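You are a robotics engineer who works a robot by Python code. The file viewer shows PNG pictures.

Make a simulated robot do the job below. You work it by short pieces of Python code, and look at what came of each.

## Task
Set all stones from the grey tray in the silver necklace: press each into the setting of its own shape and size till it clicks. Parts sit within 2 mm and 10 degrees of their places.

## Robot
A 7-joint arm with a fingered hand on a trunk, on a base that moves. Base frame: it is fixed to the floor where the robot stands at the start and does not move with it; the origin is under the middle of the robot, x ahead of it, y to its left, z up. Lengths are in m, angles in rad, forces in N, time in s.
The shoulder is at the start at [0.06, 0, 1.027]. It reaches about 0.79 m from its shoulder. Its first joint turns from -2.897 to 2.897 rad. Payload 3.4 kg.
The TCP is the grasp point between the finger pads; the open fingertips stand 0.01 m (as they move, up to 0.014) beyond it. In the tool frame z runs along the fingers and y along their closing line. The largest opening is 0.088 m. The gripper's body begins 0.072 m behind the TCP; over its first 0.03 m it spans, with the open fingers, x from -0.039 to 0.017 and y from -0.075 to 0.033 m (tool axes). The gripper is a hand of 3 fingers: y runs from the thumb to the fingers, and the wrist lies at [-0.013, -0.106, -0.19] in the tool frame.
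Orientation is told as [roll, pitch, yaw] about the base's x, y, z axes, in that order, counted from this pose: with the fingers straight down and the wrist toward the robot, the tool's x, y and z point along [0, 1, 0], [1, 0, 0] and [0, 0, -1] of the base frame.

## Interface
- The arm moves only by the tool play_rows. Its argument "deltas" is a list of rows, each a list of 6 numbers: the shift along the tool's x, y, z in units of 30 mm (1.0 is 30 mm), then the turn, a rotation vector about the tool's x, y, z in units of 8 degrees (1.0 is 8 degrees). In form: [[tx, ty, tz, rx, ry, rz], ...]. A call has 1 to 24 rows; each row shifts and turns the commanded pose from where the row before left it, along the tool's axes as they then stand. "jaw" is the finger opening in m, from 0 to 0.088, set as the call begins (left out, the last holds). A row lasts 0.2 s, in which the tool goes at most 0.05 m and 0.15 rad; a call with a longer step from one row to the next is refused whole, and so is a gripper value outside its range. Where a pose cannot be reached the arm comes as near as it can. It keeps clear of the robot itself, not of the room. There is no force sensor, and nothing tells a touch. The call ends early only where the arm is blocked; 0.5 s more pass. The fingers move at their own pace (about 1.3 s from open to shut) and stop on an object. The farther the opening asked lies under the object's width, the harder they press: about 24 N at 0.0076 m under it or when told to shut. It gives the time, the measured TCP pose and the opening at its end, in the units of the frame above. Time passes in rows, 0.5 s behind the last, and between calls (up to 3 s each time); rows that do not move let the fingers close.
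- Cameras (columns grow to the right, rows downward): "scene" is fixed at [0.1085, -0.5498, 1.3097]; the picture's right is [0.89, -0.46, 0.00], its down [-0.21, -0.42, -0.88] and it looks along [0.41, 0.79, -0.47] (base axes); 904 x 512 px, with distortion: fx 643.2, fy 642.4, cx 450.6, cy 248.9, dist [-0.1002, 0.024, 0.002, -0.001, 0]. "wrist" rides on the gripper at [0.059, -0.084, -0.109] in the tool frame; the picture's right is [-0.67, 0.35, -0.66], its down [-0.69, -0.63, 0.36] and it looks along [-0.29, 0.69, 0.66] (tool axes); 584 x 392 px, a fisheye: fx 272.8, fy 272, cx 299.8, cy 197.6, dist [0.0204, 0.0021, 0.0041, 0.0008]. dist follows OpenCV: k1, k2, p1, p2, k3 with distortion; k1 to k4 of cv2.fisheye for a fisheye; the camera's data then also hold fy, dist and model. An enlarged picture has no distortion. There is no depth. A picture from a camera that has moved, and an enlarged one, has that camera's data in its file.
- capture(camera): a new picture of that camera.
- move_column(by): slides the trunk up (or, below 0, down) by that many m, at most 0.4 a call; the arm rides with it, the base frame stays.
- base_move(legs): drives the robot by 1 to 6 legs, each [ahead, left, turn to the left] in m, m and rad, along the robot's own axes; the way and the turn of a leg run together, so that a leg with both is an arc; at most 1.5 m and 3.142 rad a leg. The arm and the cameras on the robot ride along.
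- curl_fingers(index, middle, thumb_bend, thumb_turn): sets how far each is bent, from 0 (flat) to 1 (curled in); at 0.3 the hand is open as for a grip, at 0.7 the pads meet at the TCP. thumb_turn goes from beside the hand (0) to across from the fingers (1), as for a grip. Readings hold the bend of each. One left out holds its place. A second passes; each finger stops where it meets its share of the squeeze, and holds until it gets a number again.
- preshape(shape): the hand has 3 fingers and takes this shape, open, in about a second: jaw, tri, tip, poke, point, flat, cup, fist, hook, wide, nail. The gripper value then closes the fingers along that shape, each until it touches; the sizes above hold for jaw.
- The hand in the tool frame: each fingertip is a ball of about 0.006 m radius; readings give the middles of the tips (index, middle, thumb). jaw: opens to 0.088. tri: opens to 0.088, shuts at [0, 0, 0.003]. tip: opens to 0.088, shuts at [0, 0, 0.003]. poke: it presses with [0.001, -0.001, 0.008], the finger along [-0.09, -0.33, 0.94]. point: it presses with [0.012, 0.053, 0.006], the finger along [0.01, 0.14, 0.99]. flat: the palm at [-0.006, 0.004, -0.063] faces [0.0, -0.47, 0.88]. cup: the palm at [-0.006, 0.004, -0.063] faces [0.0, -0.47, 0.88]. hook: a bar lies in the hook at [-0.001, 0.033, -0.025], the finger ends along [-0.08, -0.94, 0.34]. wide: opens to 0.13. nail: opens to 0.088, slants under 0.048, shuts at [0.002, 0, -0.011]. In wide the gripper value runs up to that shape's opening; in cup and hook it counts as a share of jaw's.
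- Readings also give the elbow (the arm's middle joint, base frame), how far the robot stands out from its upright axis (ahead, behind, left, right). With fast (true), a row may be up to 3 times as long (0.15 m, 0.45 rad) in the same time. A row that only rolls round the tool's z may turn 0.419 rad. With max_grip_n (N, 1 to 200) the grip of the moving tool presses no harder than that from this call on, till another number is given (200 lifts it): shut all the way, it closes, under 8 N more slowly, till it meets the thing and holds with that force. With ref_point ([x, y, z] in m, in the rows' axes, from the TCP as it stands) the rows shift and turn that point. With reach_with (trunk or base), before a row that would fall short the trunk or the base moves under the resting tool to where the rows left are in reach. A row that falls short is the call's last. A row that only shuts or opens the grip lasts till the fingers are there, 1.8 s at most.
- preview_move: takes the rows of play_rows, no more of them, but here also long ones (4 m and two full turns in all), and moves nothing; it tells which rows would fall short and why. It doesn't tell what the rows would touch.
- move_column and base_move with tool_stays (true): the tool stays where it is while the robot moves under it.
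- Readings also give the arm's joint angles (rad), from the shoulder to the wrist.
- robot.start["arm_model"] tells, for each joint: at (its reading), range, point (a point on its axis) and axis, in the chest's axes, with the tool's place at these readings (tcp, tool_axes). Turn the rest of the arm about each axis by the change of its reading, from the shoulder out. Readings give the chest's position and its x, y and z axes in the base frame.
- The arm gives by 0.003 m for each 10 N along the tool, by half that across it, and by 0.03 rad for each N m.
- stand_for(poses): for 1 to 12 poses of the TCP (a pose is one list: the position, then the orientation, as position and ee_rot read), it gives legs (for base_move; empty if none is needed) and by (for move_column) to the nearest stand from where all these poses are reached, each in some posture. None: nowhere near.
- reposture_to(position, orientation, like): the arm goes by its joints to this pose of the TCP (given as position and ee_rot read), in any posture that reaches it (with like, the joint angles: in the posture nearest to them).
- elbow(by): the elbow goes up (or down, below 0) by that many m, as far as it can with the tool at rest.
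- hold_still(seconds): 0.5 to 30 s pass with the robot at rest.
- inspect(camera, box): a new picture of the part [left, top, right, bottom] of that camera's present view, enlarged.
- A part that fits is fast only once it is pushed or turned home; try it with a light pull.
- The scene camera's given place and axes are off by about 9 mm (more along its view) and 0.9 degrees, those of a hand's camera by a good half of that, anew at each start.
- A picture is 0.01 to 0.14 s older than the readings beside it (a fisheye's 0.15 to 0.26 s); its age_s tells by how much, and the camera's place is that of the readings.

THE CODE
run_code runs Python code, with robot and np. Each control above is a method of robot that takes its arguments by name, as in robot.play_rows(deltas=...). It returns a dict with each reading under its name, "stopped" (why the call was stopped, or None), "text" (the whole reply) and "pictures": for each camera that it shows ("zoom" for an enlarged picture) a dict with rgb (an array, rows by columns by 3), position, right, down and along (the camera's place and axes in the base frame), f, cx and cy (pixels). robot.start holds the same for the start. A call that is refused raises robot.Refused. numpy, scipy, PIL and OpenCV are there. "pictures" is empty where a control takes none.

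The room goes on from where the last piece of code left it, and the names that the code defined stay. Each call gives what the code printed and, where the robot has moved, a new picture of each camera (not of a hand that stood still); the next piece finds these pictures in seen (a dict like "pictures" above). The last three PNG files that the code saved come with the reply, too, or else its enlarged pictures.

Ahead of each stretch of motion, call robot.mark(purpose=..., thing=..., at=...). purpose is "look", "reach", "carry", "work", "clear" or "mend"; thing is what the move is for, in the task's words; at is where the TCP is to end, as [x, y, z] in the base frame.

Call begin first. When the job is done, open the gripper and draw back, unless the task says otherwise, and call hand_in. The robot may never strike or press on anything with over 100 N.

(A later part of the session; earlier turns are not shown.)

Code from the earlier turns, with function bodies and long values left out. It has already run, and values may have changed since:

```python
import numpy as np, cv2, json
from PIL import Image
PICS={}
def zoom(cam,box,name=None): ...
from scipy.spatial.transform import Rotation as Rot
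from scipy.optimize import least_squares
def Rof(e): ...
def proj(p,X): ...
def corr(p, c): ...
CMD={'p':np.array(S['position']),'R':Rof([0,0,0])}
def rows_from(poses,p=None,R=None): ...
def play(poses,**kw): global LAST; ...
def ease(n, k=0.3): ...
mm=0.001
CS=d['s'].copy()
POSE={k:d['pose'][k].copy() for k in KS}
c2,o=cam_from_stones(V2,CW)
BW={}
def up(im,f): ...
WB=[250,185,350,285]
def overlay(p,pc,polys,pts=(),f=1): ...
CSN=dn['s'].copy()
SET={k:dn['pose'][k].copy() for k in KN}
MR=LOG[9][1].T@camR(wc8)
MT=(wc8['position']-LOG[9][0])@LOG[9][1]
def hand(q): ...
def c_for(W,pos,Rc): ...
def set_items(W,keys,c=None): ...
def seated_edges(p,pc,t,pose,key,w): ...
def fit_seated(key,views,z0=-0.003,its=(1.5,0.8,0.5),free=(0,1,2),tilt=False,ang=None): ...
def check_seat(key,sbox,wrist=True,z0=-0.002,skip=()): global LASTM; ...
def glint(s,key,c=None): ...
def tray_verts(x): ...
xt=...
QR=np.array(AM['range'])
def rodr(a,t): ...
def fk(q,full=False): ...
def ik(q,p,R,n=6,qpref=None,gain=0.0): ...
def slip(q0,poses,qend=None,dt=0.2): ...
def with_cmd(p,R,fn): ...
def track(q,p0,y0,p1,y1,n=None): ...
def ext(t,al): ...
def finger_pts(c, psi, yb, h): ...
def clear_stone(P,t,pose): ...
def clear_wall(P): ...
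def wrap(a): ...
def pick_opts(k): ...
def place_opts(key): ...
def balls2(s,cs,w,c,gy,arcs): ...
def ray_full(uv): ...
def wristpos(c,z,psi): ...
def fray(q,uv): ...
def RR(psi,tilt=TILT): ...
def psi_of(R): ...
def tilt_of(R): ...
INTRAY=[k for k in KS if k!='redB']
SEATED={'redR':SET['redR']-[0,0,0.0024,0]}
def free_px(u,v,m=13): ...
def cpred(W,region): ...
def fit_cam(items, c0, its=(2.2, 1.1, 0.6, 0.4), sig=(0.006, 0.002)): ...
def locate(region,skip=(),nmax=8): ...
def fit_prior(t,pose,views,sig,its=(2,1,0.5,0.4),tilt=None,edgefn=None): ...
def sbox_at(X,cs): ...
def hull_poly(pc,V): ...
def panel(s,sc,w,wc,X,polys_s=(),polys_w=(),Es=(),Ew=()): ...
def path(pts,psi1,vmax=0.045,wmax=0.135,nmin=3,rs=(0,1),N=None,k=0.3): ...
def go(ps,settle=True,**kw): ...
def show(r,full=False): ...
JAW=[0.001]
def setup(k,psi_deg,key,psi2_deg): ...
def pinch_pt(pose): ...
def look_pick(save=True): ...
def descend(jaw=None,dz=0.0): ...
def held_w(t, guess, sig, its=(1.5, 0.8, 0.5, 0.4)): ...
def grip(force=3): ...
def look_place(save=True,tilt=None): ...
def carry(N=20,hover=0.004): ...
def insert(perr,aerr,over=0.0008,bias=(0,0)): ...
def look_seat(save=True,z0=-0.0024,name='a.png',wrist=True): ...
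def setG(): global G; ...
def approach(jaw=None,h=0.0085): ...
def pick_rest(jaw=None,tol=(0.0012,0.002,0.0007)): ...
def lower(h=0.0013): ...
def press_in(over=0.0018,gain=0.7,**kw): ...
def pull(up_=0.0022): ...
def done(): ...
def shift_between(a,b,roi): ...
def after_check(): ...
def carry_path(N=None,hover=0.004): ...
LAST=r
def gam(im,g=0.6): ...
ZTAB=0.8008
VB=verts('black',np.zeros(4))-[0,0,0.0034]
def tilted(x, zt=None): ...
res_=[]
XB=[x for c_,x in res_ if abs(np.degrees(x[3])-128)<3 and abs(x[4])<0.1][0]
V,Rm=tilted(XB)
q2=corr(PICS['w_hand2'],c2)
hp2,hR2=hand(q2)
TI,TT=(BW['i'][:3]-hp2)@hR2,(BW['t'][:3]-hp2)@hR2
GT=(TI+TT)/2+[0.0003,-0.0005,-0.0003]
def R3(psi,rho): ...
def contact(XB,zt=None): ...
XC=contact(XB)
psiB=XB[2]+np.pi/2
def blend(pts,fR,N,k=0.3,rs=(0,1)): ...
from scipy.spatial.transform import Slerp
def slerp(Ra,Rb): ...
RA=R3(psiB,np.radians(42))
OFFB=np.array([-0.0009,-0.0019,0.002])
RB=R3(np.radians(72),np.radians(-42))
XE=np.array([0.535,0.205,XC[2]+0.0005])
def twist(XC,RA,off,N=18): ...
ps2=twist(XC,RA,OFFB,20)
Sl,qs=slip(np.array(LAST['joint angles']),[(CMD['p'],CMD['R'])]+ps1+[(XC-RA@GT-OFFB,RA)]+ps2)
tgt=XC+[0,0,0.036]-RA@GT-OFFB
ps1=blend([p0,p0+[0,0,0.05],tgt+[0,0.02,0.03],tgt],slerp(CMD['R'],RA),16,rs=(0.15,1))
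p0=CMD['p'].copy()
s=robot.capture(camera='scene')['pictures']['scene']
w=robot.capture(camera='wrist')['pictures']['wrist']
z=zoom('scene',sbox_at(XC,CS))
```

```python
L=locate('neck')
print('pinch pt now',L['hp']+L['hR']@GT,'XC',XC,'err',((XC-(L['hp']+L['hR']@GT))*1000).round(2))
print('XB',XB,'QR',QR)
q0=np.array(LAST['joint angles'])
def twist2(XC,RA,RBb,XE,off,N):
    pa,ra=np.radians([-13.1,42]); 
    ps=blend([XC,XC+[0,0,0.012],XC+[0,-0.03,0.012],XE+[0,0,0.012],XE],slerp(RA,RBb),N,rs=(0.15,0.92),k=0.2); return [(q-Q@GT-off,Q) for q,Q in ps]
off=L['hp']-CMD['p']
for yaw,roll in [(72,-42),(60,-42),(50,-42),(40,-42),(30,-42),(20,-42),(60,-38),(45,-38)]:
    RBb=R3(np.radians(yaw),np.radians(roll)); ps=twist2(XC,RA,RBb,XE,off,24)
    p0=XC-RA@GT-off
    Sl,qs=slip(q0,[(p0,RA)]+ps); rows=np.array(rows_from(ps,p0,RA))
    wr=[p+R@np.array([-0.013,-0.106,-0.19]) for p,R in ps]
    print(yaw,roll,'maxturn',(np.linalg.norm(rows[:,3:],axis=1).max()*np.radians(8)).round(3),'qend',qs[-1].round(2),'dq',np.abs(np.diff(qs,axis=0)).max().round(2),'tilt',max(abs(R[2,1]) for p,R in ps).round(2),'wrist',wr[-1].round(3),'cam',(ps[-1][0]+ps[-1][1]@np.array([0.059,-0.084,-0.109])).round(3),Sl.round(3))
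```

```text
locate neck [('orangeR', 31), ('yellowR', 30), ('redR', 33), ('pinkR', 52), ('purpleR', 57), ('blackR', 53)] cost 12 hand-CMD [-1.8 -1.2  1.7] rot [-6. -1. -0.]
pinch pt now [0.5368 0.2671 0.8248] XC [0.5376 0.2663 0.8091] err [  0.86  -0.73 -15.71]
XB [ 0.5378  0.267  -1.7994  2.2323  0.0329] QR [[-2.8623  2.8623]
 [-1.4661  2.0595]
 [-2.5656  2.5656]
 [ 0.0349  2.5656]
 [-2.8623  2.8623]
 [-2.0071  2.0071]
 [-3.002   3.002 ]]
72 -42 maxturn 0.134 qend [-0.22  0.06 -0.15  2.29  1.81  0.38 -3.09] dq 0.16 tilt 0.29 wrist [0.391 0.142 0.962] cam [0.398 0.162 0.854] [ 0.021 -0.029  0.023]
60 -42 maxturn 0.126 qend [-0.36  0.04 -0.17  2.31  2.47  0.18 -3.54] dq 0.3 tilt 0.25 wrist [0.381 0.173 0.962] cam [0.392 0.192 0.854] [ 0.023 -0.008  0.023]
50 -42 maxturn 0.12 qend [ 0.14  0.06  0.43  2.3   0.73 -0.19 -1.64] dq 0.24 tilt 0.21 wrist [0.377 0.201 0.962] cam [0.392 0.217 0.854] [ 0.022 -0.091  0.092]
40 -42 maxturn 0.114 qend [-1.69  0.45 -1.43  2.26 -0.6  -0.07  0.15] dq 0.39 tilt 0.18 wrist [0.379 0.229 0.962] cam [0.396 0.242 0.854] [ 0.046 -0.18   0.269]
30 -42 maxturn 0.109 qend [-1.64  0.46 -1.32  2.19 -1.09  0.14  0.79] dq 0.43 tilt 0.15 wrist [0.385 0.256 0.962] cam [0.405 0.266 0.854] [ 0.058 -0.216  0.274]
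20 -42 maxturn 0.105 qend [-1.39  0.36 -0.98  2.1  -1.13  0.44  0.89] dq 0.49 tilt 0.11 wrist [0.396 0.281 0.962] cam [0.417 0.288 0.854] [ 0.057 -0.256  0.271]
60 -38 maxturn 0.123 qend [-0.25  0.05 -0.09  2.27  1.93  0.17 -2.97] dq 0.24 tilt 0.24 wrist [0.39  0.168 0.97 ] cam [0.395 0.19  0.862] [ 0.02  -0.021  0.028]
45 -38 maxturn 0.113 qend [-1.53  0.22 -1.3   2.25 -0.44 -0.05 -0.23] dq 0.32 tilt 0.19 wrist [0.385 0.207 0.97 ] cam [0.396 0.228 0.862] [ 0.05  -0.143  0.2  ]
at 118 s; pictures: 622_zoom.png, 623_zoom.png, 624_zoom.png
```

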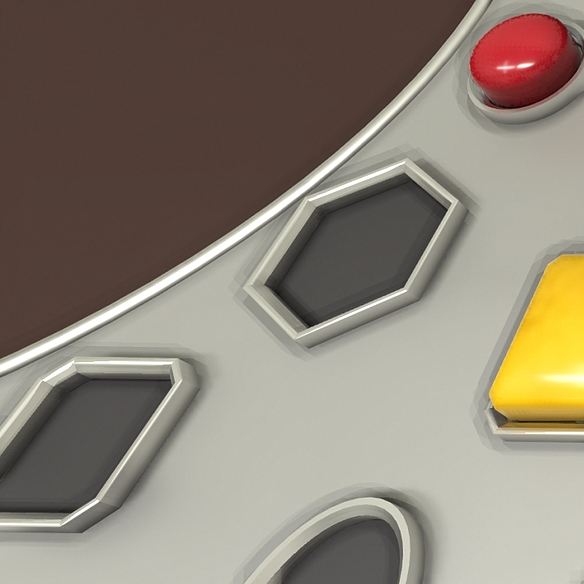

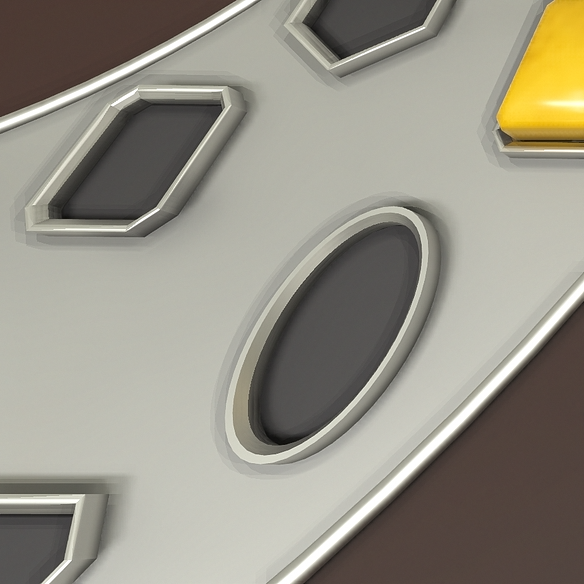

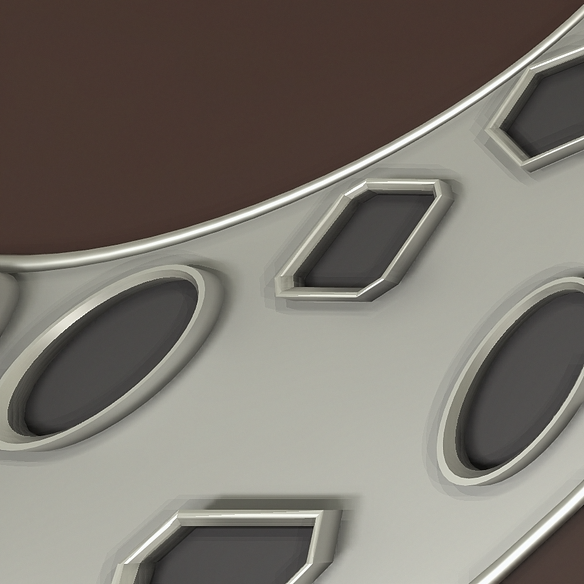

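```python
for yaw,roll in [(72,-38),(72,-40),(78,-40),(85,-40),(78,-42),(85,-42),(92,-42)]:
    RBb=R3(np.radians(yaw),np.radians(roll)); ps=twist2(XC,RA,RBb,XE,off,24)
    p0=XC-RA@GT-off
    Sl,qs=slip(q0,[(p0,RA)]+ps); rows=np.array(rows_from(ps,p0,RA))
    wr=[p+R@np.array([-0.013,-0.106,-0.19]) for p,R in ps]
    nrm=RBb@RA.T@tilted(XB)[1][:,2]
    print(yaw,roll,'maxturn',(np.linalg.norm(rows[:,3:],axis=1).max()*np.radians(8)).round(3),'qend',qs[-1].round(2),'dq',np.abs(np.diff(qs,axis=0)).max().round(2),'tilt',max(abs(R[2,1]) for p,R in ps).round(2),'wrist',wr[-1].round(3),'cam',(ps[-1][0]+ps[-1][1]@np.array([0.059,-0.084,-0.109])).round(3),Sl.round(3),'top',np.degrees(np.arccos(nrm[2])).round(0))
    print('    ',robot.preview_move(deltas=rows_from(ps))['text'][:150])
Image.fromarray(gam(z['rgb'])[200:400,350:550]).save('a.png')
```

```text
72 -38 maxturn 0.131 qend [-0.2   0.08 -0.14  2.24  1.57  0.4  -2.82] dq 0.13 tilt 0.28 wrist [0.401 0.138 0.97 ] cam [0.402 0.161 0.862] [ 0.024 -0.025  0.021] top 48.0
     every row is in reach
fingertips at the last pose, as now bent (base frame): [[0.543, 0.22, 0.812], [0.517, 0.208, 0.85], [0.533, 0.189, 0.813]]
72 -40 maxturn 0.133 qend [-0.21  0.07 -0.14  2.26  1.69  0.39 -2.95] dq 0.14 tilt 0.28 wrist [0.396 0.14  0.966] cam [0.4   0.162 0.858] [ 0.022 -0.027  0.022] top 46.0
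     every row is in reach
fingertips at the last pose, as now bent (base frame): [[0.542, 0.22, 0.812], [0.516, 0.208, 0.849], [0.532, 0.189, 0.812]]
78 -40 maxturn 0.137 qend [-0.18  0.09 -0.17  2.23  1.56  0.5  -2.92] dq 0.13 tilt 0.31 wrist [0.404 0.126 0.966] cam [0.405 0.148 0.858] [ 0.022 -0.025  0.018] top 46.0
     every row is in reach
fingertips at the last pose, as now bent (base frame): [[0.541, 0.22, 0.812], [0.516, 0.206, 0.849], [0.535, 0.189, 0.812]]
85 -40 maxturn 0.142 qend [-0.15  0.13 -0.19  2.19  1.45  0.63 -2.93] dq 0.12 tilt 0.33 wrist [0.414 0.11  0.966] cam [0.413 0.132 0.858] [ 0.021 -0.019  0.014] top 46.0
     every row is in reach
fingertips at the last pose, as now bent (base frame): [[0.539, 0.22, 0.812], [0.516, 0.203, 0.849], [0.537, 0.189, 0.812]]
78 -42 maxturn 0.138 qend [-0.19  0.09 -0.17  2.26  1.66  0.49 -3.03] dq 0.14 tilt 0.31 wrist [0.398 0.127 0.962] cam [0.404 0.148 0.854] [ 0.02  -0.029  0.02 ] top 44.0
     every row is in reach
fingertips at the last pose, as now bent (base frame): [[0.541, 0.22, 0.812], [0.515, 0.207, 0.848], [0.534, 0.189, 0.812]]
85 -42 maxturn 0.144 qend [-0.16  0.12 -0.2   2.21  1.53  0.63 -3.02] dq 0.12 tilt 0.34 wrist [0.409 0.111 0.962] cam [0.412 0.132 0.854] [ 0.019 -0.024  0.016] top 44.0
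     every row is in reach
fingertips at the last pose, as now bent (base frame): [[0.539, 0.221, 0.812], [0.515, 0.204, 0.848], [0.537, 0.189, 0.812]]
92 -42 maxturn 0.149 qend [-0.13  0.17 -0.22  2.16  1.43  0.76 -3.03] dq 0.13 tilt 0.37 wrist [0.422 0.096 0.962] cam [0.422 0.118 0.854] [ 0.018 -0.015  0.013] top 44.0
     every row is in reach
fingertips at the last pose, as now bent (base frame): [[0.538, 0.221, 0.812], [0.515, 0.201, 0.848], [0.539, 0.189, 0.812]]
at 118 s; pictures: scene, wrist, a.png
```

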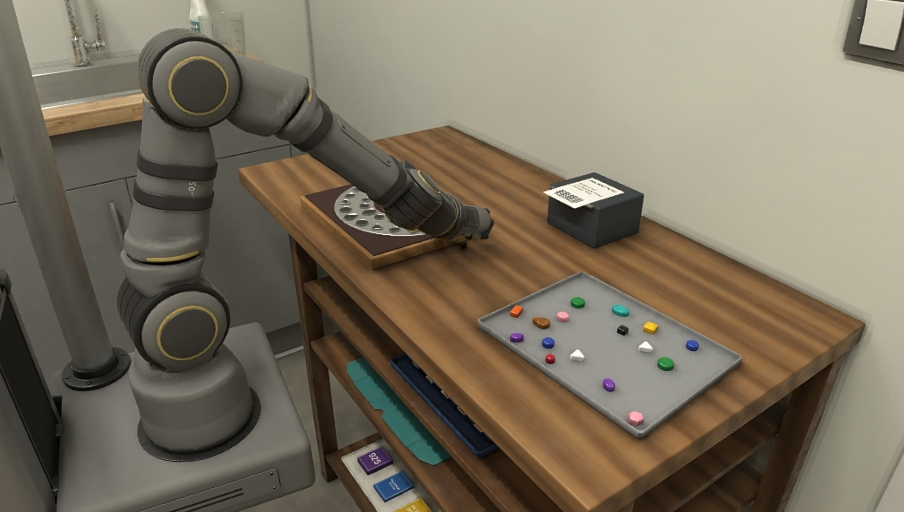

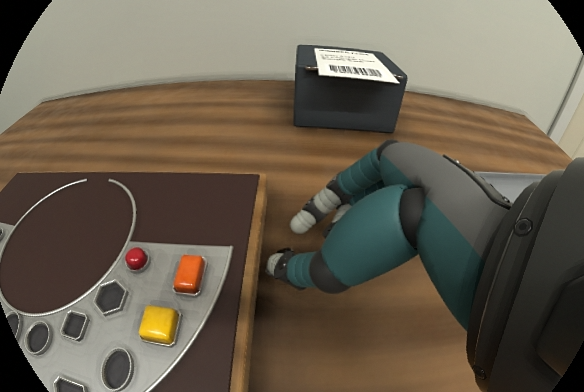

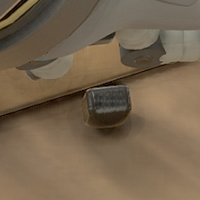

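```python
err=XC-(L['hp']+L['hR']@GT); p0=CMD['p'].copy()
robot.mark(purpose='mend',thing='black stone',at=(p0+err).tolist())
go([(p0+err*[0.6,0.6,0.2],RA),(p0+err*[1,1,0.55],RA),(p0+err*[1,1,0.86],RA),(p0+err,RA)])
L=locate('neck'); print('err',((XC-(L['hp']+L['hR']@GT))*1000).round(2))
s=zoom('scene',sbox_at(XC,CS)); w=zoom('wrist',WB); wc=corr(w,L['c']); sc=corr(s,CSN)
V,Rm=tilted(XB)
Image.fromarray(gam(panel(s,sc,w,wc,XC,polys_s=[],polys_w=[]))).save('a.png')
Image.fromarray(gam(panel(s,sc,w,wc,XC,polys_s=[V[:8],V[8:16]],polys_w=[V[:8],V[8:16]]))).save('b.png')
```

```text
t 119.3 gap 0.0194 q [-0.208, 0.164, -0.105, 2.227, 1.986, 0.353, -1.26]    meas-cmd mm [ 2.  -1.1  3.7] rot [-0.004  -0.001   0.0016]
   locate neck [('orangeR', 32), ('yellowR', 31), ('redR', 33), ('pinkR', 51), ('purpleR', 58), ('blackR', 55)] cost 14 hand-CMD [-0.4 -1.9  2.5] rot [-6. -2. -1.]
err [-1.33  0.71 -0.73]
at 119 s; pictures: scene, wrist, a.png, b.png
```

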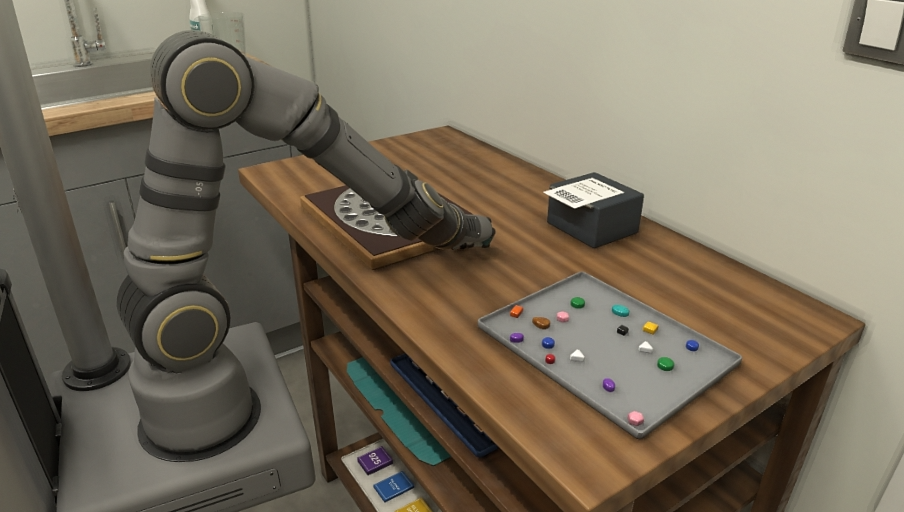

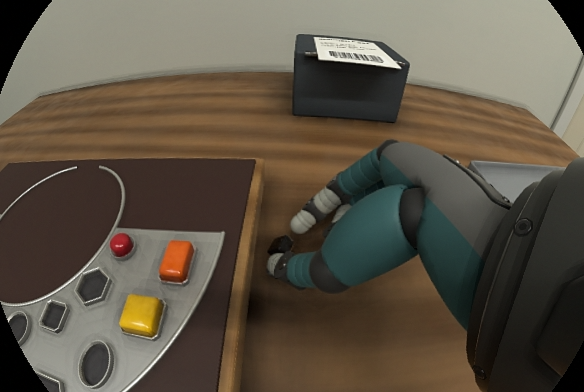

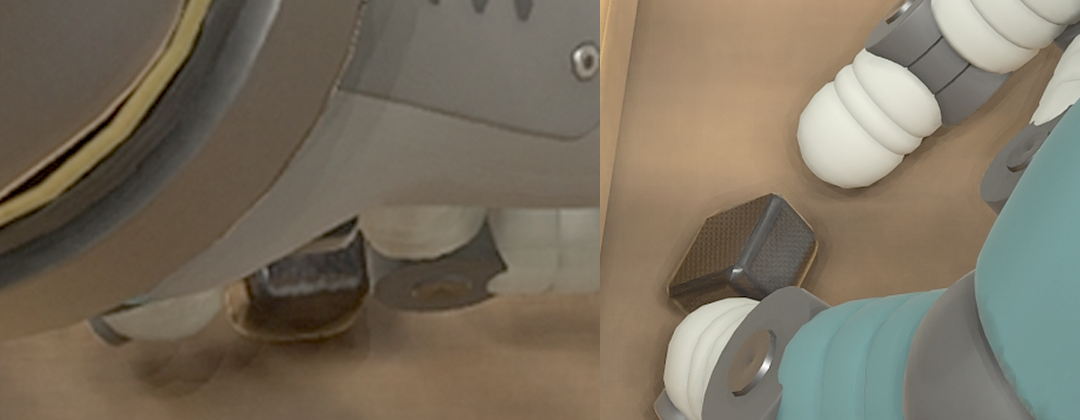

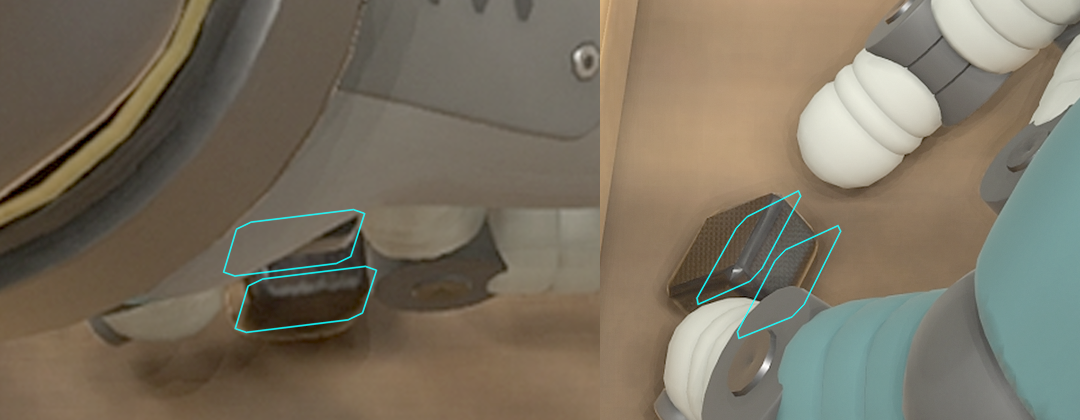

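```python
w=zoom('wrist',[255,215,315,275]); wc=corr(w,L['c']); print(w['rgb'].shape)
im=gam(w['rgb'],0.5)
Image.fromarray(up(im,2)).save('a.png')
zc=corr(z,CSN); u,v=proj(zc,XC)[0].astype(int); print(u,v)
Image.fromarray(up(gam(z['rgb'],0.5)[v-50:v+70,u-60:u+60],7)).save('b.png')
print(VB*1000)
```

```text
(584, 584, 3)
456 301
[[ 5.9156  4.7225 -3.4   ]
 [ 4.7225  5.9156 -3.4   ]
 [-4.7225  5.9156 -3.4   ]
 [-5.9156  4.7225 -3.4   ]
 [-5.9156 -4.7225 -3.4   ]
 [-4.7225 -5.9156 -3.4   ]
 [ 4.7225 -5.9156 -3.4   ]
 [ 5.9156 -4.7225 -3.4   ]
 [ 5.9156  4.7225  2.2498]
 [ 4.7225  5.9156  2.2498]
 [-4.7225  5.9156  2.2498]
 [-5.9156  4.7225  2.2498]
 [-5.9156 -4.7225  2.2498]
 [-4.7225 -5.9156  2.2498]
 [ 4.7225 -5.9156  2.2498]
 [ 5.9156 -4.7225  2.2498]
 [ 5.2982  4.2296  3.4587]
 [ 4.2296  5.2982  3.4587]
 [-4.2296  5.2982  3.4587]
 [-5.2982  4.2296  3.4587]
 [-5.2982 -4.2296  3.4587]
 [-4.2296 -5.2982  3.4587]
 [ 4.2296 -5.2982  3.4587]
 [ 5.2982 -4.2296  3.4587]]
at 119 s; pictures: a.png, b.png
```

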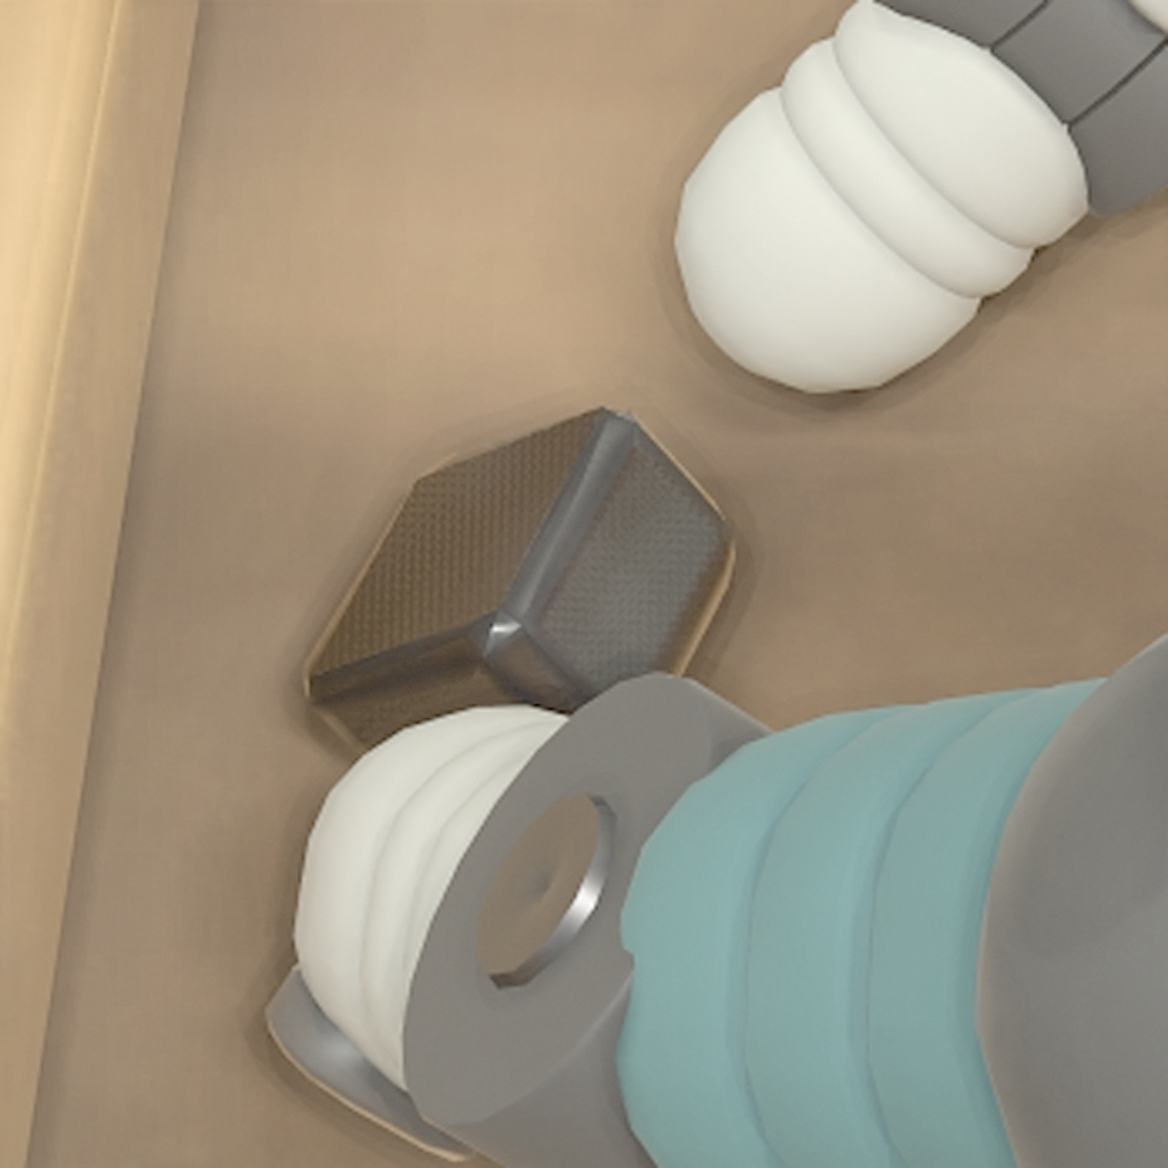

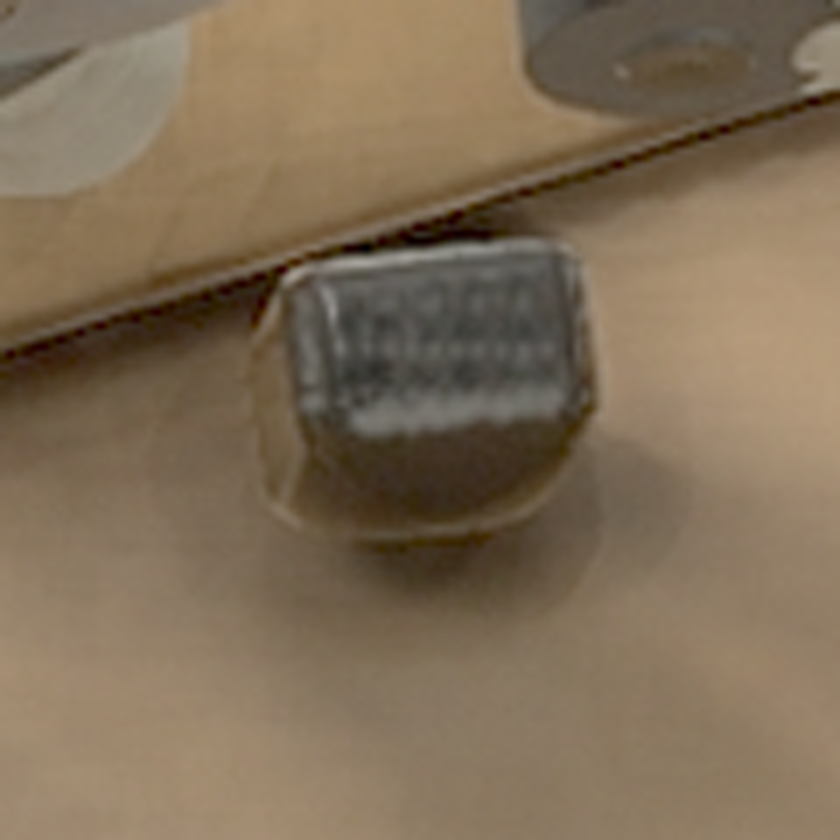

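```python
uvw=np.array([[603,408],[415,482],[310,680],[497,618],[640,432],[524,630],[724,518]])/2.0
uvs=np.array([[340,285],[562,258],[570,395],[350,420]])/7.0+[u-60,v-50]
def mdl(x):
    Rm=Rot.from_euler('ZYZ',x[3:6]).as_matrix(); b,hc,h1,e=x[6:10]*mm; A=5.92*mm
    # local -x is the uphill side
    Pw=np.array([[-b,b,0],[b,b,0],[b,-b,0],[-b,-b,0],[-A,e,hc],[-A,-e,hc],[-A,e,h1]])
    Ps=np.array([[-A,-e,hc],[-A,e,hc],[-A,e,h1],[-A,-e,h1]])
    return Pw@Rm.T+x[:3],Ps@Rm.T+x[:3],Rm
V,Rm=tilted(XB); x0=np.r_[V[:8].mean(0),XB[2:],5.0,0.9,5.65,4.9]; print(Rm)
def f(x):
    Pw,Ps,_=mdl(x); return np.r_[(proj(wc,Pw)-uvw).ravel()/2.5,(proj(zc,Ps)-uvs).ravel()/2.0,(x[6:]-x0[6:])/0.4]
o=least_squares(f,x0,x_scale=[.001]*3+[.1]*3+[.3]*4); x=o.x; print(x,np.degrees(x[3:6]),o.cost,(f(x)).round(1))
Pw,Ps,Rm=mdl(x); print('old base centre',x0[:3])
cen=x[:3]+Rm[:,2]*(x[7]+x[8])/2*mm
pp=L['hp']+L['hR']@GT
print('pinch in stone frame',((pp-x[:3])@Rm*1000).round(2),'pinch dir',(L['hR'][:,1]@Rm).round(3))
Vn=(VB+[0,0,0.0034])@Rm.T+x[:3]; print('lowest',(Vn[:,2]-ZTAB).round(4))
Image.fromarray(gam(overlay(w,wc,[Vn[:8],Vn[8:16],Vn[16:]],[]),0.5)).save('a.png')
```

```text
[[ 0.1712  0.9689 -0.1788]
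 [ 0.5906 -0.2462 -0.7685]
 [-0.7886  0.026  -0.6143]]
[ 0.5399  0.2728  0.8076 -1.8242  2.3651 -0.0577  5.0256  0.9693  5.9167  4.8642] [-104.5218  135.5102   -3.3084] 6.686898032575818 [ 0.   0.8  1.  -0.4 -0.6  0.2 -0.5  0.  -0.9 -1.   1.6 -0.5 -0.5  0.2 -1.6  0.6 -0.1  1.2  0.7  0.1 -0.9 -0.3  0.1  0.2  0.7 -0.1]
old base centre [0.5384 0.2696 0.8093]
pinch in stone frame [-6.72  0.5   3.45] pinch dir [-0.043  0.999 -0.019]
lowest [ 0.0025  0.0033  0.0099  0.0108  0.0111  0.0104  0.0038  0.0029 -0.0015 -0.0008  0.0059  0.0067  0.0071  0.0063 -0.0003 -0.0012 -0.002  -0.0012  0.0047
  0.0055  0.0058  0.0051 -0.0008 -0.0016]
at 119 s; pictures: a.png
```

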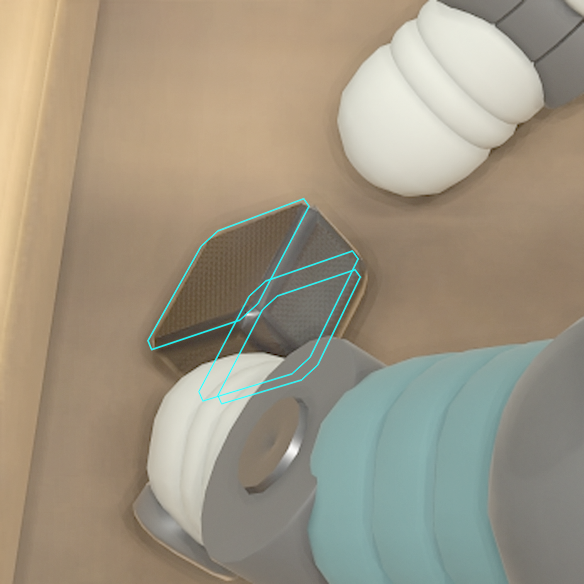

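```python
ft=np.array(LAST['fingertips']); dG=GT-(ft[0]+ft[2])/2; print(dG)
def ballpoly(pc,X,r):
    d=X-pc['position']; d/=np.linalg.norm(d); a=np.cross(d,[0,0,1]); a/=np.linalg.norm(a); b=np.cross(d,a); t=np.linspace(0,2*np.pi,40)[:,None]
    return X+r*(np.cos(t)*a+np.sin(t)*b)
hp_old=np.array([0.5368,0.2671,0.8248])-L['hR']@GT
Bo=[hp_old+L['hR']@(ft[i]+dG) for i in (0,2)]; Bn=[L['hp']+L['hR']@(ft[i]+dG) for i in (0,2)]
s=zoom('scene',sbox_at(XC,CS)); sc=corr(s,CSN); w2=zoom('wrist',WB); wc2=corr(w2,L['c'])
i1=panel(z,zc,w2,wc2,XC,polys_s=[ballpoly(zc,b,0.006) for b in Bo]+[Vn[:8],Vn[8:16]],polys_w=[ballpoly(wc2,b,0.006) for b in Bn])
i2=panel(s,sc,w2,wc2,XC,polys_s=[ballpoly(sc,b,0.006) for b in Bn]+[Vn[:8],Vn[8:16]],polys_w=[Vn[:8],Vn[8:16]])
Image.fromarray(gam(np.vstack([i1,i2]))).save('a.png')
print(CS,CSN)
```

```text
[0.0023 0.0012 0.0014]
[-0.0093 -0.0117 -0.0092 -0.0006  0.0073  0.0047] [-0.0097 -0.0134 -0.0104  0.0005  0.0072  0.0038]
at 119 s; pictures: a.png
```

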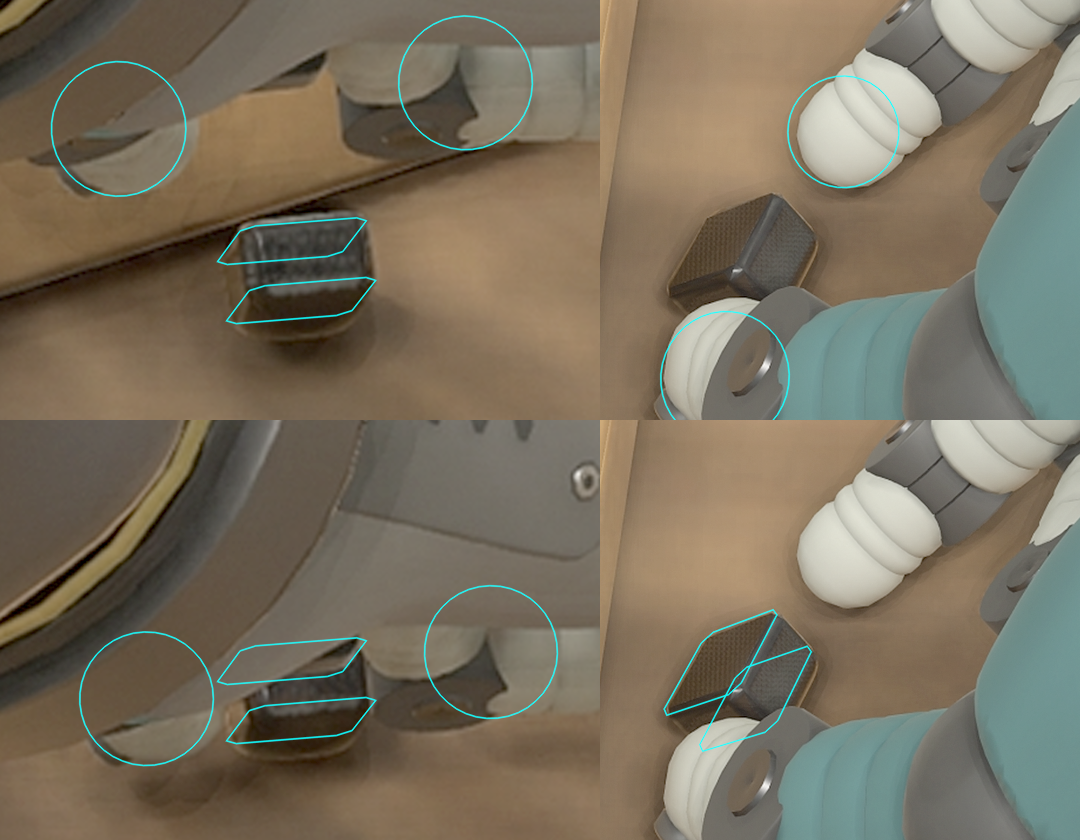

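```python
def f2(x):
    Pw,Ps,Rm=mdl(x[:10]); low=(np.array([5.92*mm,0,5.7*mm])@Rm.T+x[:3])[2]
    return np.r_[(proj(wc,Pw)-uvw).ravel()/2.5,(proj(zc,Ps)+x[10:12]-uvs).ravel()/2.0,(x[6:10]-x0[6:])/0.4,(x[10:12]-[4,0])/2.0,(low-ZTAB)/0.0005]
o=least_squares(f2,np.r_[x,0,0],x_scale=[.001]*3+[.1]*3+[.3]*4+[1,1]); xb=o.x; print(xb,np.degrees(xb[3:6]),o.cost)
Pw,Ps,RmB=mdl(xb[:10]); pp=L['hp']+L['hR']@GT
print('pinch in stone frame',((pp-xb[:3])@RmB*1000).round(2))
XC2=xb[:3]+RmB@np.array([-2.4,0,3.2])*mm; err=XC2-pp; print('XC2',XC2,'err',(err*1000).round(2))
assert np.linalg.norm(err)<0.005 and XC2[2]>ZTAB+0.007
p0=CMD['p'].copy(); robot.mark(purpose='mend',thing='black stone',at=(p0+err).tolist())
go([(p0+err*0.55,RA),(p0+err,RA)])
L=locate('neck'); pp=L['hp']+L['hR']@GT; print('pinch in stone frame',((pp-xb[:3])@RmB*1000).round(2),'height',pp[2]-ZTAB)
s=zoom('scene',sbox_at(XC,CS)); w=zoom('wrist',WB); wc=corr(w,L['c']); sc=corr(s,CSN)
Vn=(VB+[0,0,0.0034])@RmB.T+xb[:3]
Image.fromarray(gam(panel(s,sc,w,wc,XC,polys_s=[],polys_w=[Vn[:8]]))).save('a.png')
```

```text
[ 0.539   0.2727  0.8088 -1.8247  2.3688 -0.0563  4.9764  0.9602  5.9059  4.8353  3.6591  1.6567] [-104.5469  135.7244   -3.2273] 6.35568276794637
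pinch in stone frame [-5.69  1.39  4.  ]
XC2 [0.5381 0.2688 0.8082] err [-0.81  3.16 -1.66]
t 120.6 gap 0.0194 q [-0.216, 0.164, -0.103, 2.234, 2.019, 0.349, -1.286]    meas-cmd mm [ 0.6 -1.2  3. ] rot [-0.004  -0.001   0.0016]
   locate neck [('orangeR', 31), ('yellowR', 31), ('redR', 33), ('pinkR', 49), ('purpleR', 58), ('blackR', 60)] cost 13 hand-CMD [-1.3 -2.   2.6] rot [-7. -2. -0.]
pinch in stone frame [-2.7  -0.83  3.39] height 0.007474557901583689
at 121 s; pictures: scene, wrist, a.png
```

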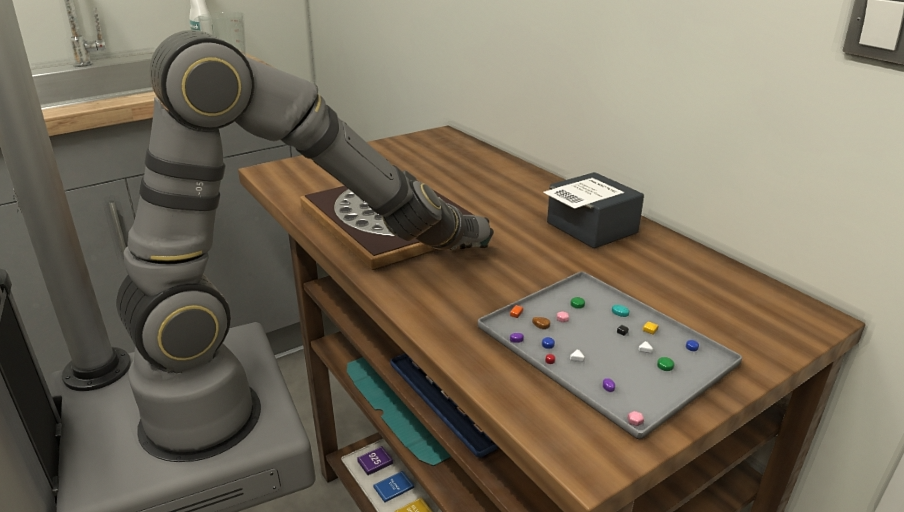

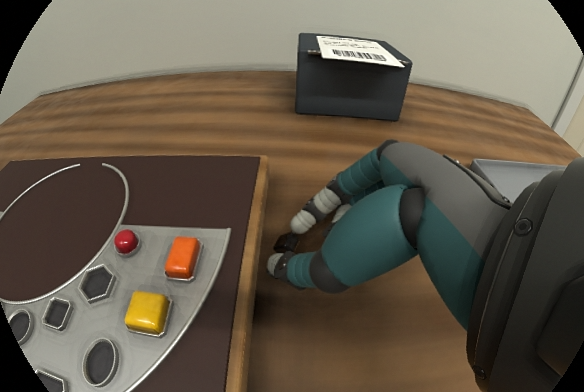

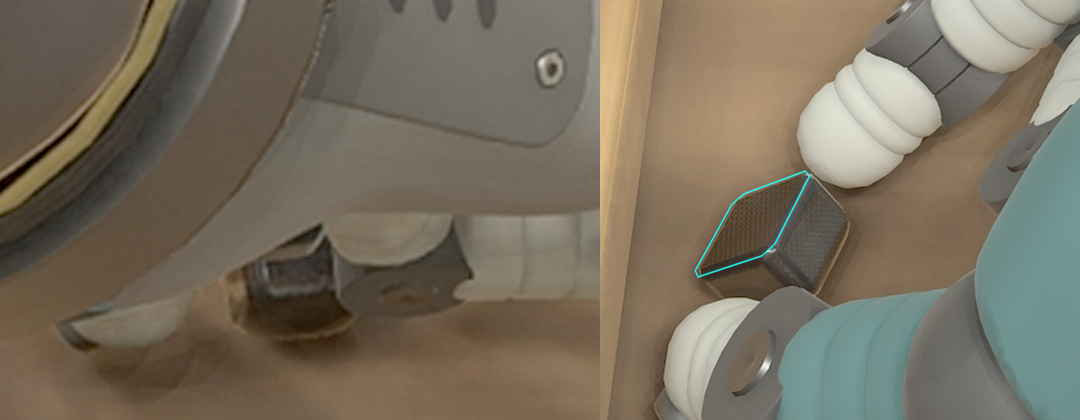

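```python
r=play([(CMD['p'],CMD['R'])],jaw=0.0,max_grip_n=3); JAW[0]=0; print(r['fingertips'])
L=locate('neck'); pp=L['hp']+L['hR']@GT; print('pinch in stone frame',((pp-xb[:3])@RmB*1000).round(2),'height',pp[2]-ZTAB)
s=zoom('scene',sbox_at(XC,CS)); w=zoom('wrist',WB); wc=corr(w,L['c']); sc=corr(s,CSN); wgrip=w
Image.fromarray(gam(panel(s,sc,w,wc,XC,polys_s=[],polys_w=[Vn[:8]]))).save('a.png')
```

```text
t 121.9 gap 0.0078 q [-0.216, 0.164, -0.103, 2.234, 2.019, 0.349, -1.286]    meas-cmd mm [ 0.7 -1.2  3. ] rot [-0.004  -0.001   0.0016]
[[0.001, 0.0112, 0.0039], [-0.007, -0.0028, -0.0434], [0.0005, -0.0096, 0.0024]]
   locate neck [('orangeR', 31), ('yellowR', 31), ('redR', 33), ('pinkR', 49), ('purpleR', 59), ('blackR', 60)] cost 13 hand-CMD [-1.3 -2.1  2.5] rot [-7. -1. -0.]
pinch in stone frame [-2.66 -0.81  3.46] height 0.007400705590468348
at 122 s; pictures: scene, wrist, a.png
```

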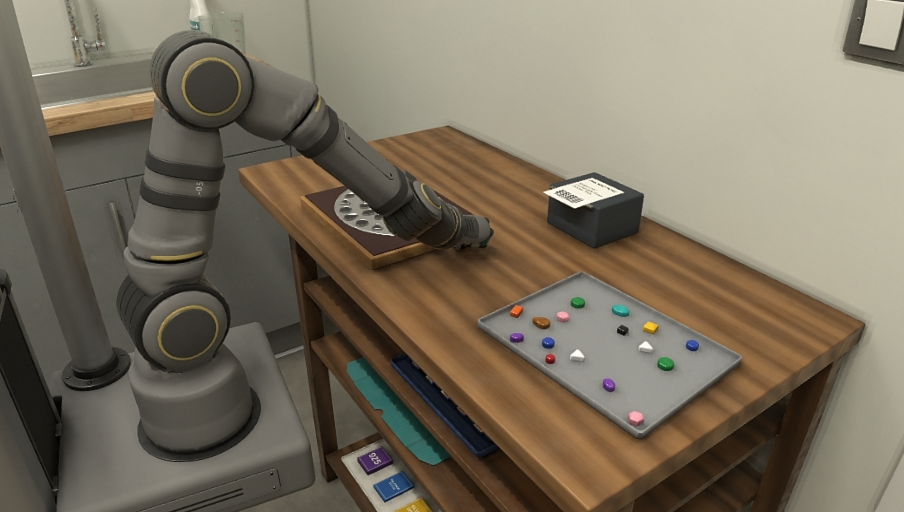

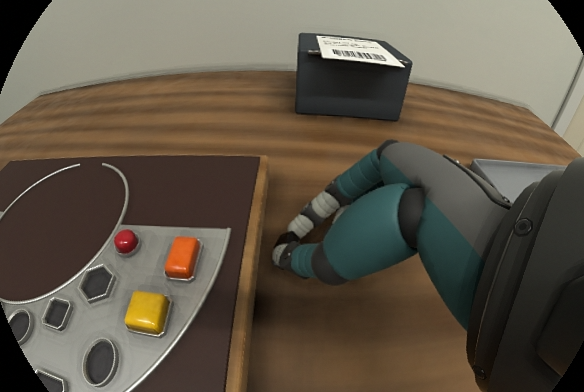

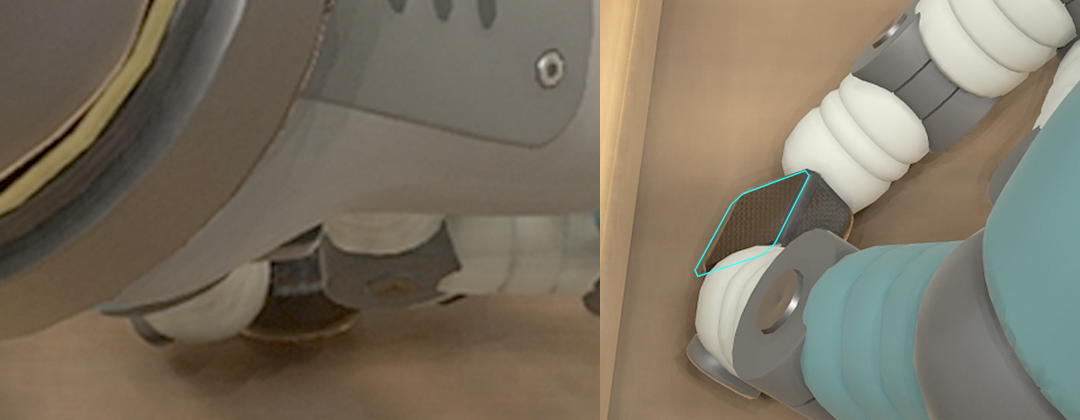

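```python
off=L['hp']-CMD['p']; XS=CMD['p']+off+RA@GT
RB=R3(np.radians(76),np.radians(-43)); XE=np.array([0.535,0.208,ZTAB+0.0098])
ps=blend([XS,XS+[0,-0.002,0.014],XS+[0,-0.03,0.014],XE+[0,0,0.014],XE],slerp(RA,RB),24,rs=(0.15,0.93),k=0.2); ps=[(q-Q@GT-off,Q) for q,Q in ps]
rows=np.array(rows_from(ps)); print('turn',(np.linalg.norm(rows[:,3:],axis=1).max()*np.radians(8)).round(3))
# clearance of finger parts over table and board
pts=np.array([[0.002,0.011,0.004],[0.002,-0.010,0.003],[0.003,0.03,-0.004],[0.004,0.045,-0.02],[-0.012,0.045,-0.025],[-0.012,0.02,-0.02],[0,-0.03,-0.004],[0,-0.045,-0.025]])
for p,R in ps[::2]+ps[-1:]:
    P=p+off+pts@R.T; onb=P[:,1]>0.284+(P[:,0]-0.517)*0.134-0.009
    print(((P[:,2]-ZTAB-0.02*onb)*1000).round(0))
pv=robot.preview_move(deltas=rows.tolist())['text']; print(pv[:60])
Image.fromarray(np.zeros((8,8,3),np.uint8)).save('a.png')
```

```text
turn 0.136
[ 8.  9. 15. 27. 20. 16. 13. 28.]
[11. 12. 17. 30. 23. 19. 15. 31.]
[15. 16. 22. 34. 27. 24. 20. 35.]
[19. 17. 29. 44. 39. 32. 20. 35.]
[22. 18. 34. 52. 50. 40. 19. 34.]
[23. 18. 37. 56. 58. 46. 19. 34.]
[24. 18. 37. 57. 62. 50. 19. 34.]
[23. 18. 36. 55. 63. 51. 20. 35.]
[21. 18. 32. 49. 60. 50. 21. 36.]
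[18. 17. 25. 39. 52. 46. 22. 37.]
[13. 14. 18. 29. 44. 40. 20. 36.]
[10. 11. 15. 26. 41. 37. 17. 33.]
[10. 10. 15. 26. 40. 37. 17. 32.]
every row is in reach
fingertips at the last pose, as now be
at 122 s; pictures: scene, wrist, a.png
```

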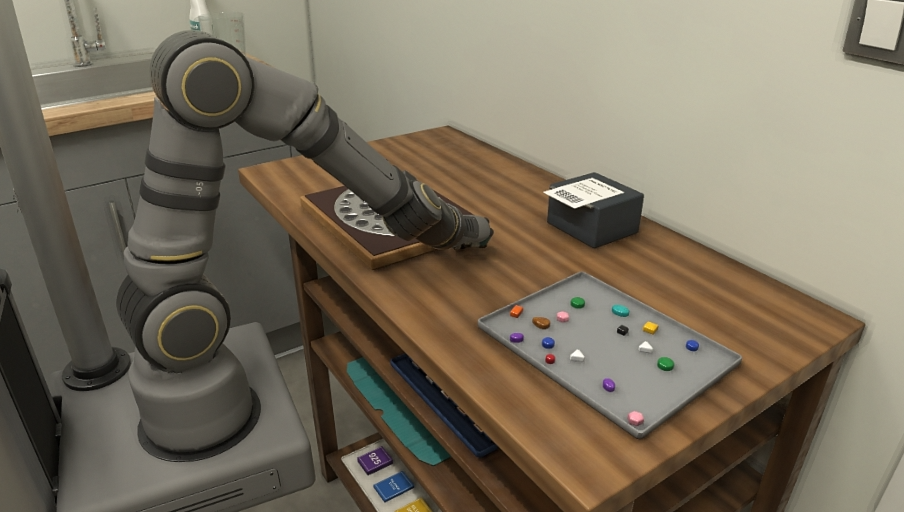

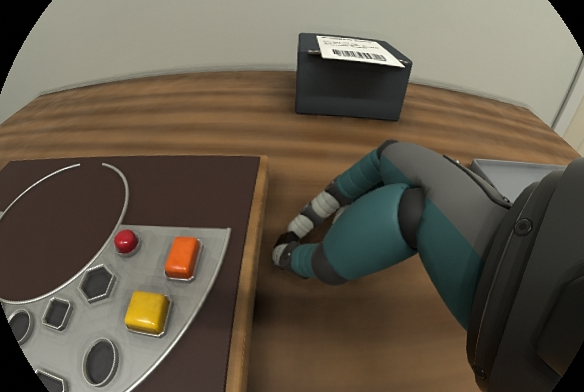

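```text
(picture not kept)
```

```python
robot.mark(purpose='mend',thing='black stone',at=ps[-1][0].tolist())
r=go(ps)
s=zoom('scene',sbox_at(XE,CSN)); w=zoom('wrist',WB); sc=corr(s,CSN); R=CMD['R']; wc=corr(w,c_for(w,CMD['p']+off+R@MT,R@MR))
Image.fromarray(gam(panel(s,sc,w,wc,XE))).save('a.png')
```

```text
t 128.7 gap 0.0068 q [1.314, 0.518, 1.499, 2.269, 1.009, -0.005, -2.653]    meas-cmd mm [ 1.5 -0.7  1.8] rot [ 0.0055 -0.002  -0.0005]
at 129 s; pictures: scene, wrist, a.png
```

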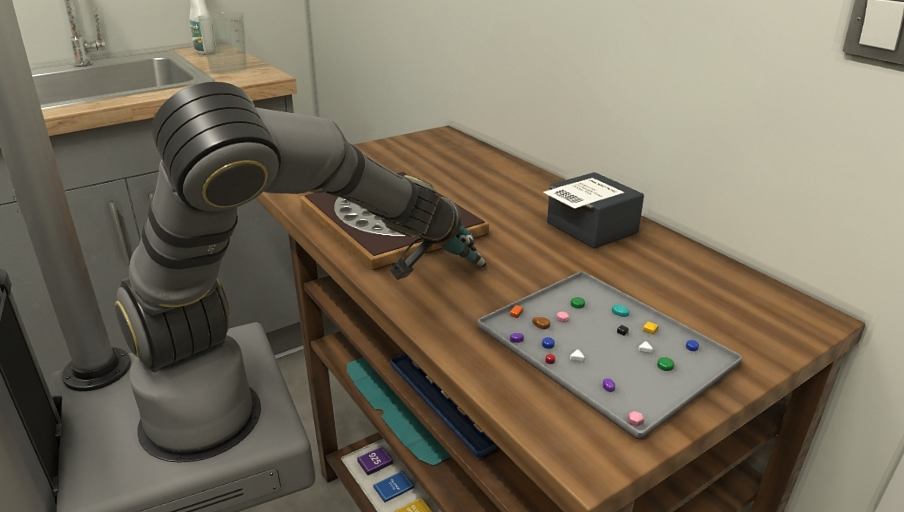

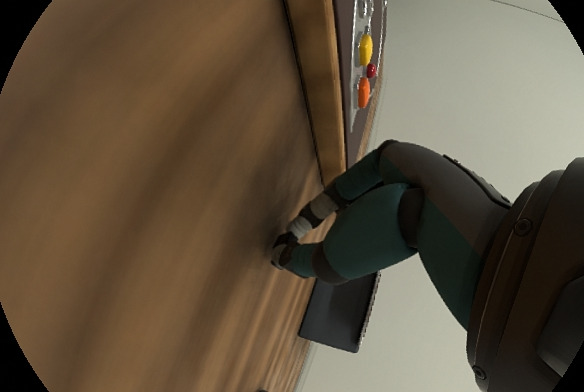

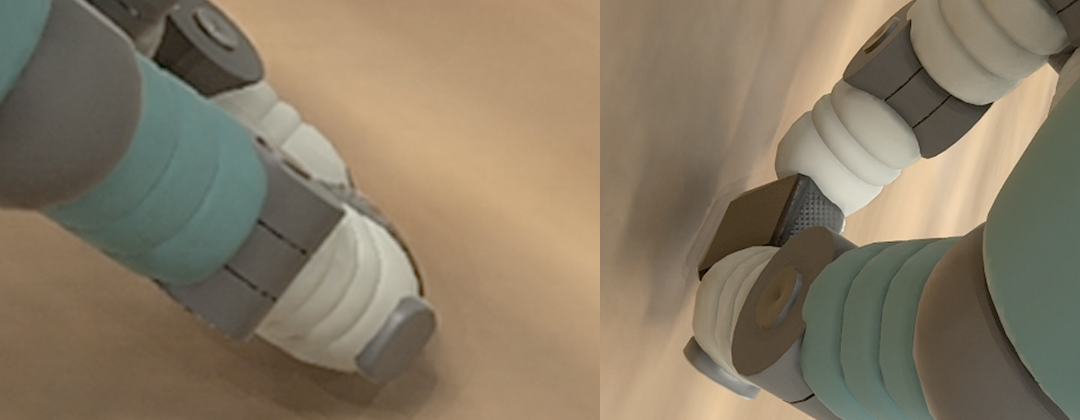

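```python
robot.mark(purpose='mend',thing='black stone',at=CMD['p'].tolist())
r=go([(CMD['p'],CMD['R'])],jaw=0.026); JAW[0]=0.026
s=zoom('scene',sbox_at(XE,CSN)); w=zoom('wrist',WB); sc=corr(s,CSN); R=CMD['R']; wc=corr(w,c_for(w,CMD['p']+off+R@MT,R@MR))
Image.fromarray(gam(panel(s,sc,w,wc,XE))).save('a.png')
```

```text
t 131.7 gap 0.0221 q [1.318, 0.538, 1.51, 2.276, 1.0, -0.028, -2.662]    meas-cmd mm [ 1.3 -0.5  1.6] rot [-0.0025  0.001  -0.0005]
at 132 s; pictures: scene, wrist, a.png
```

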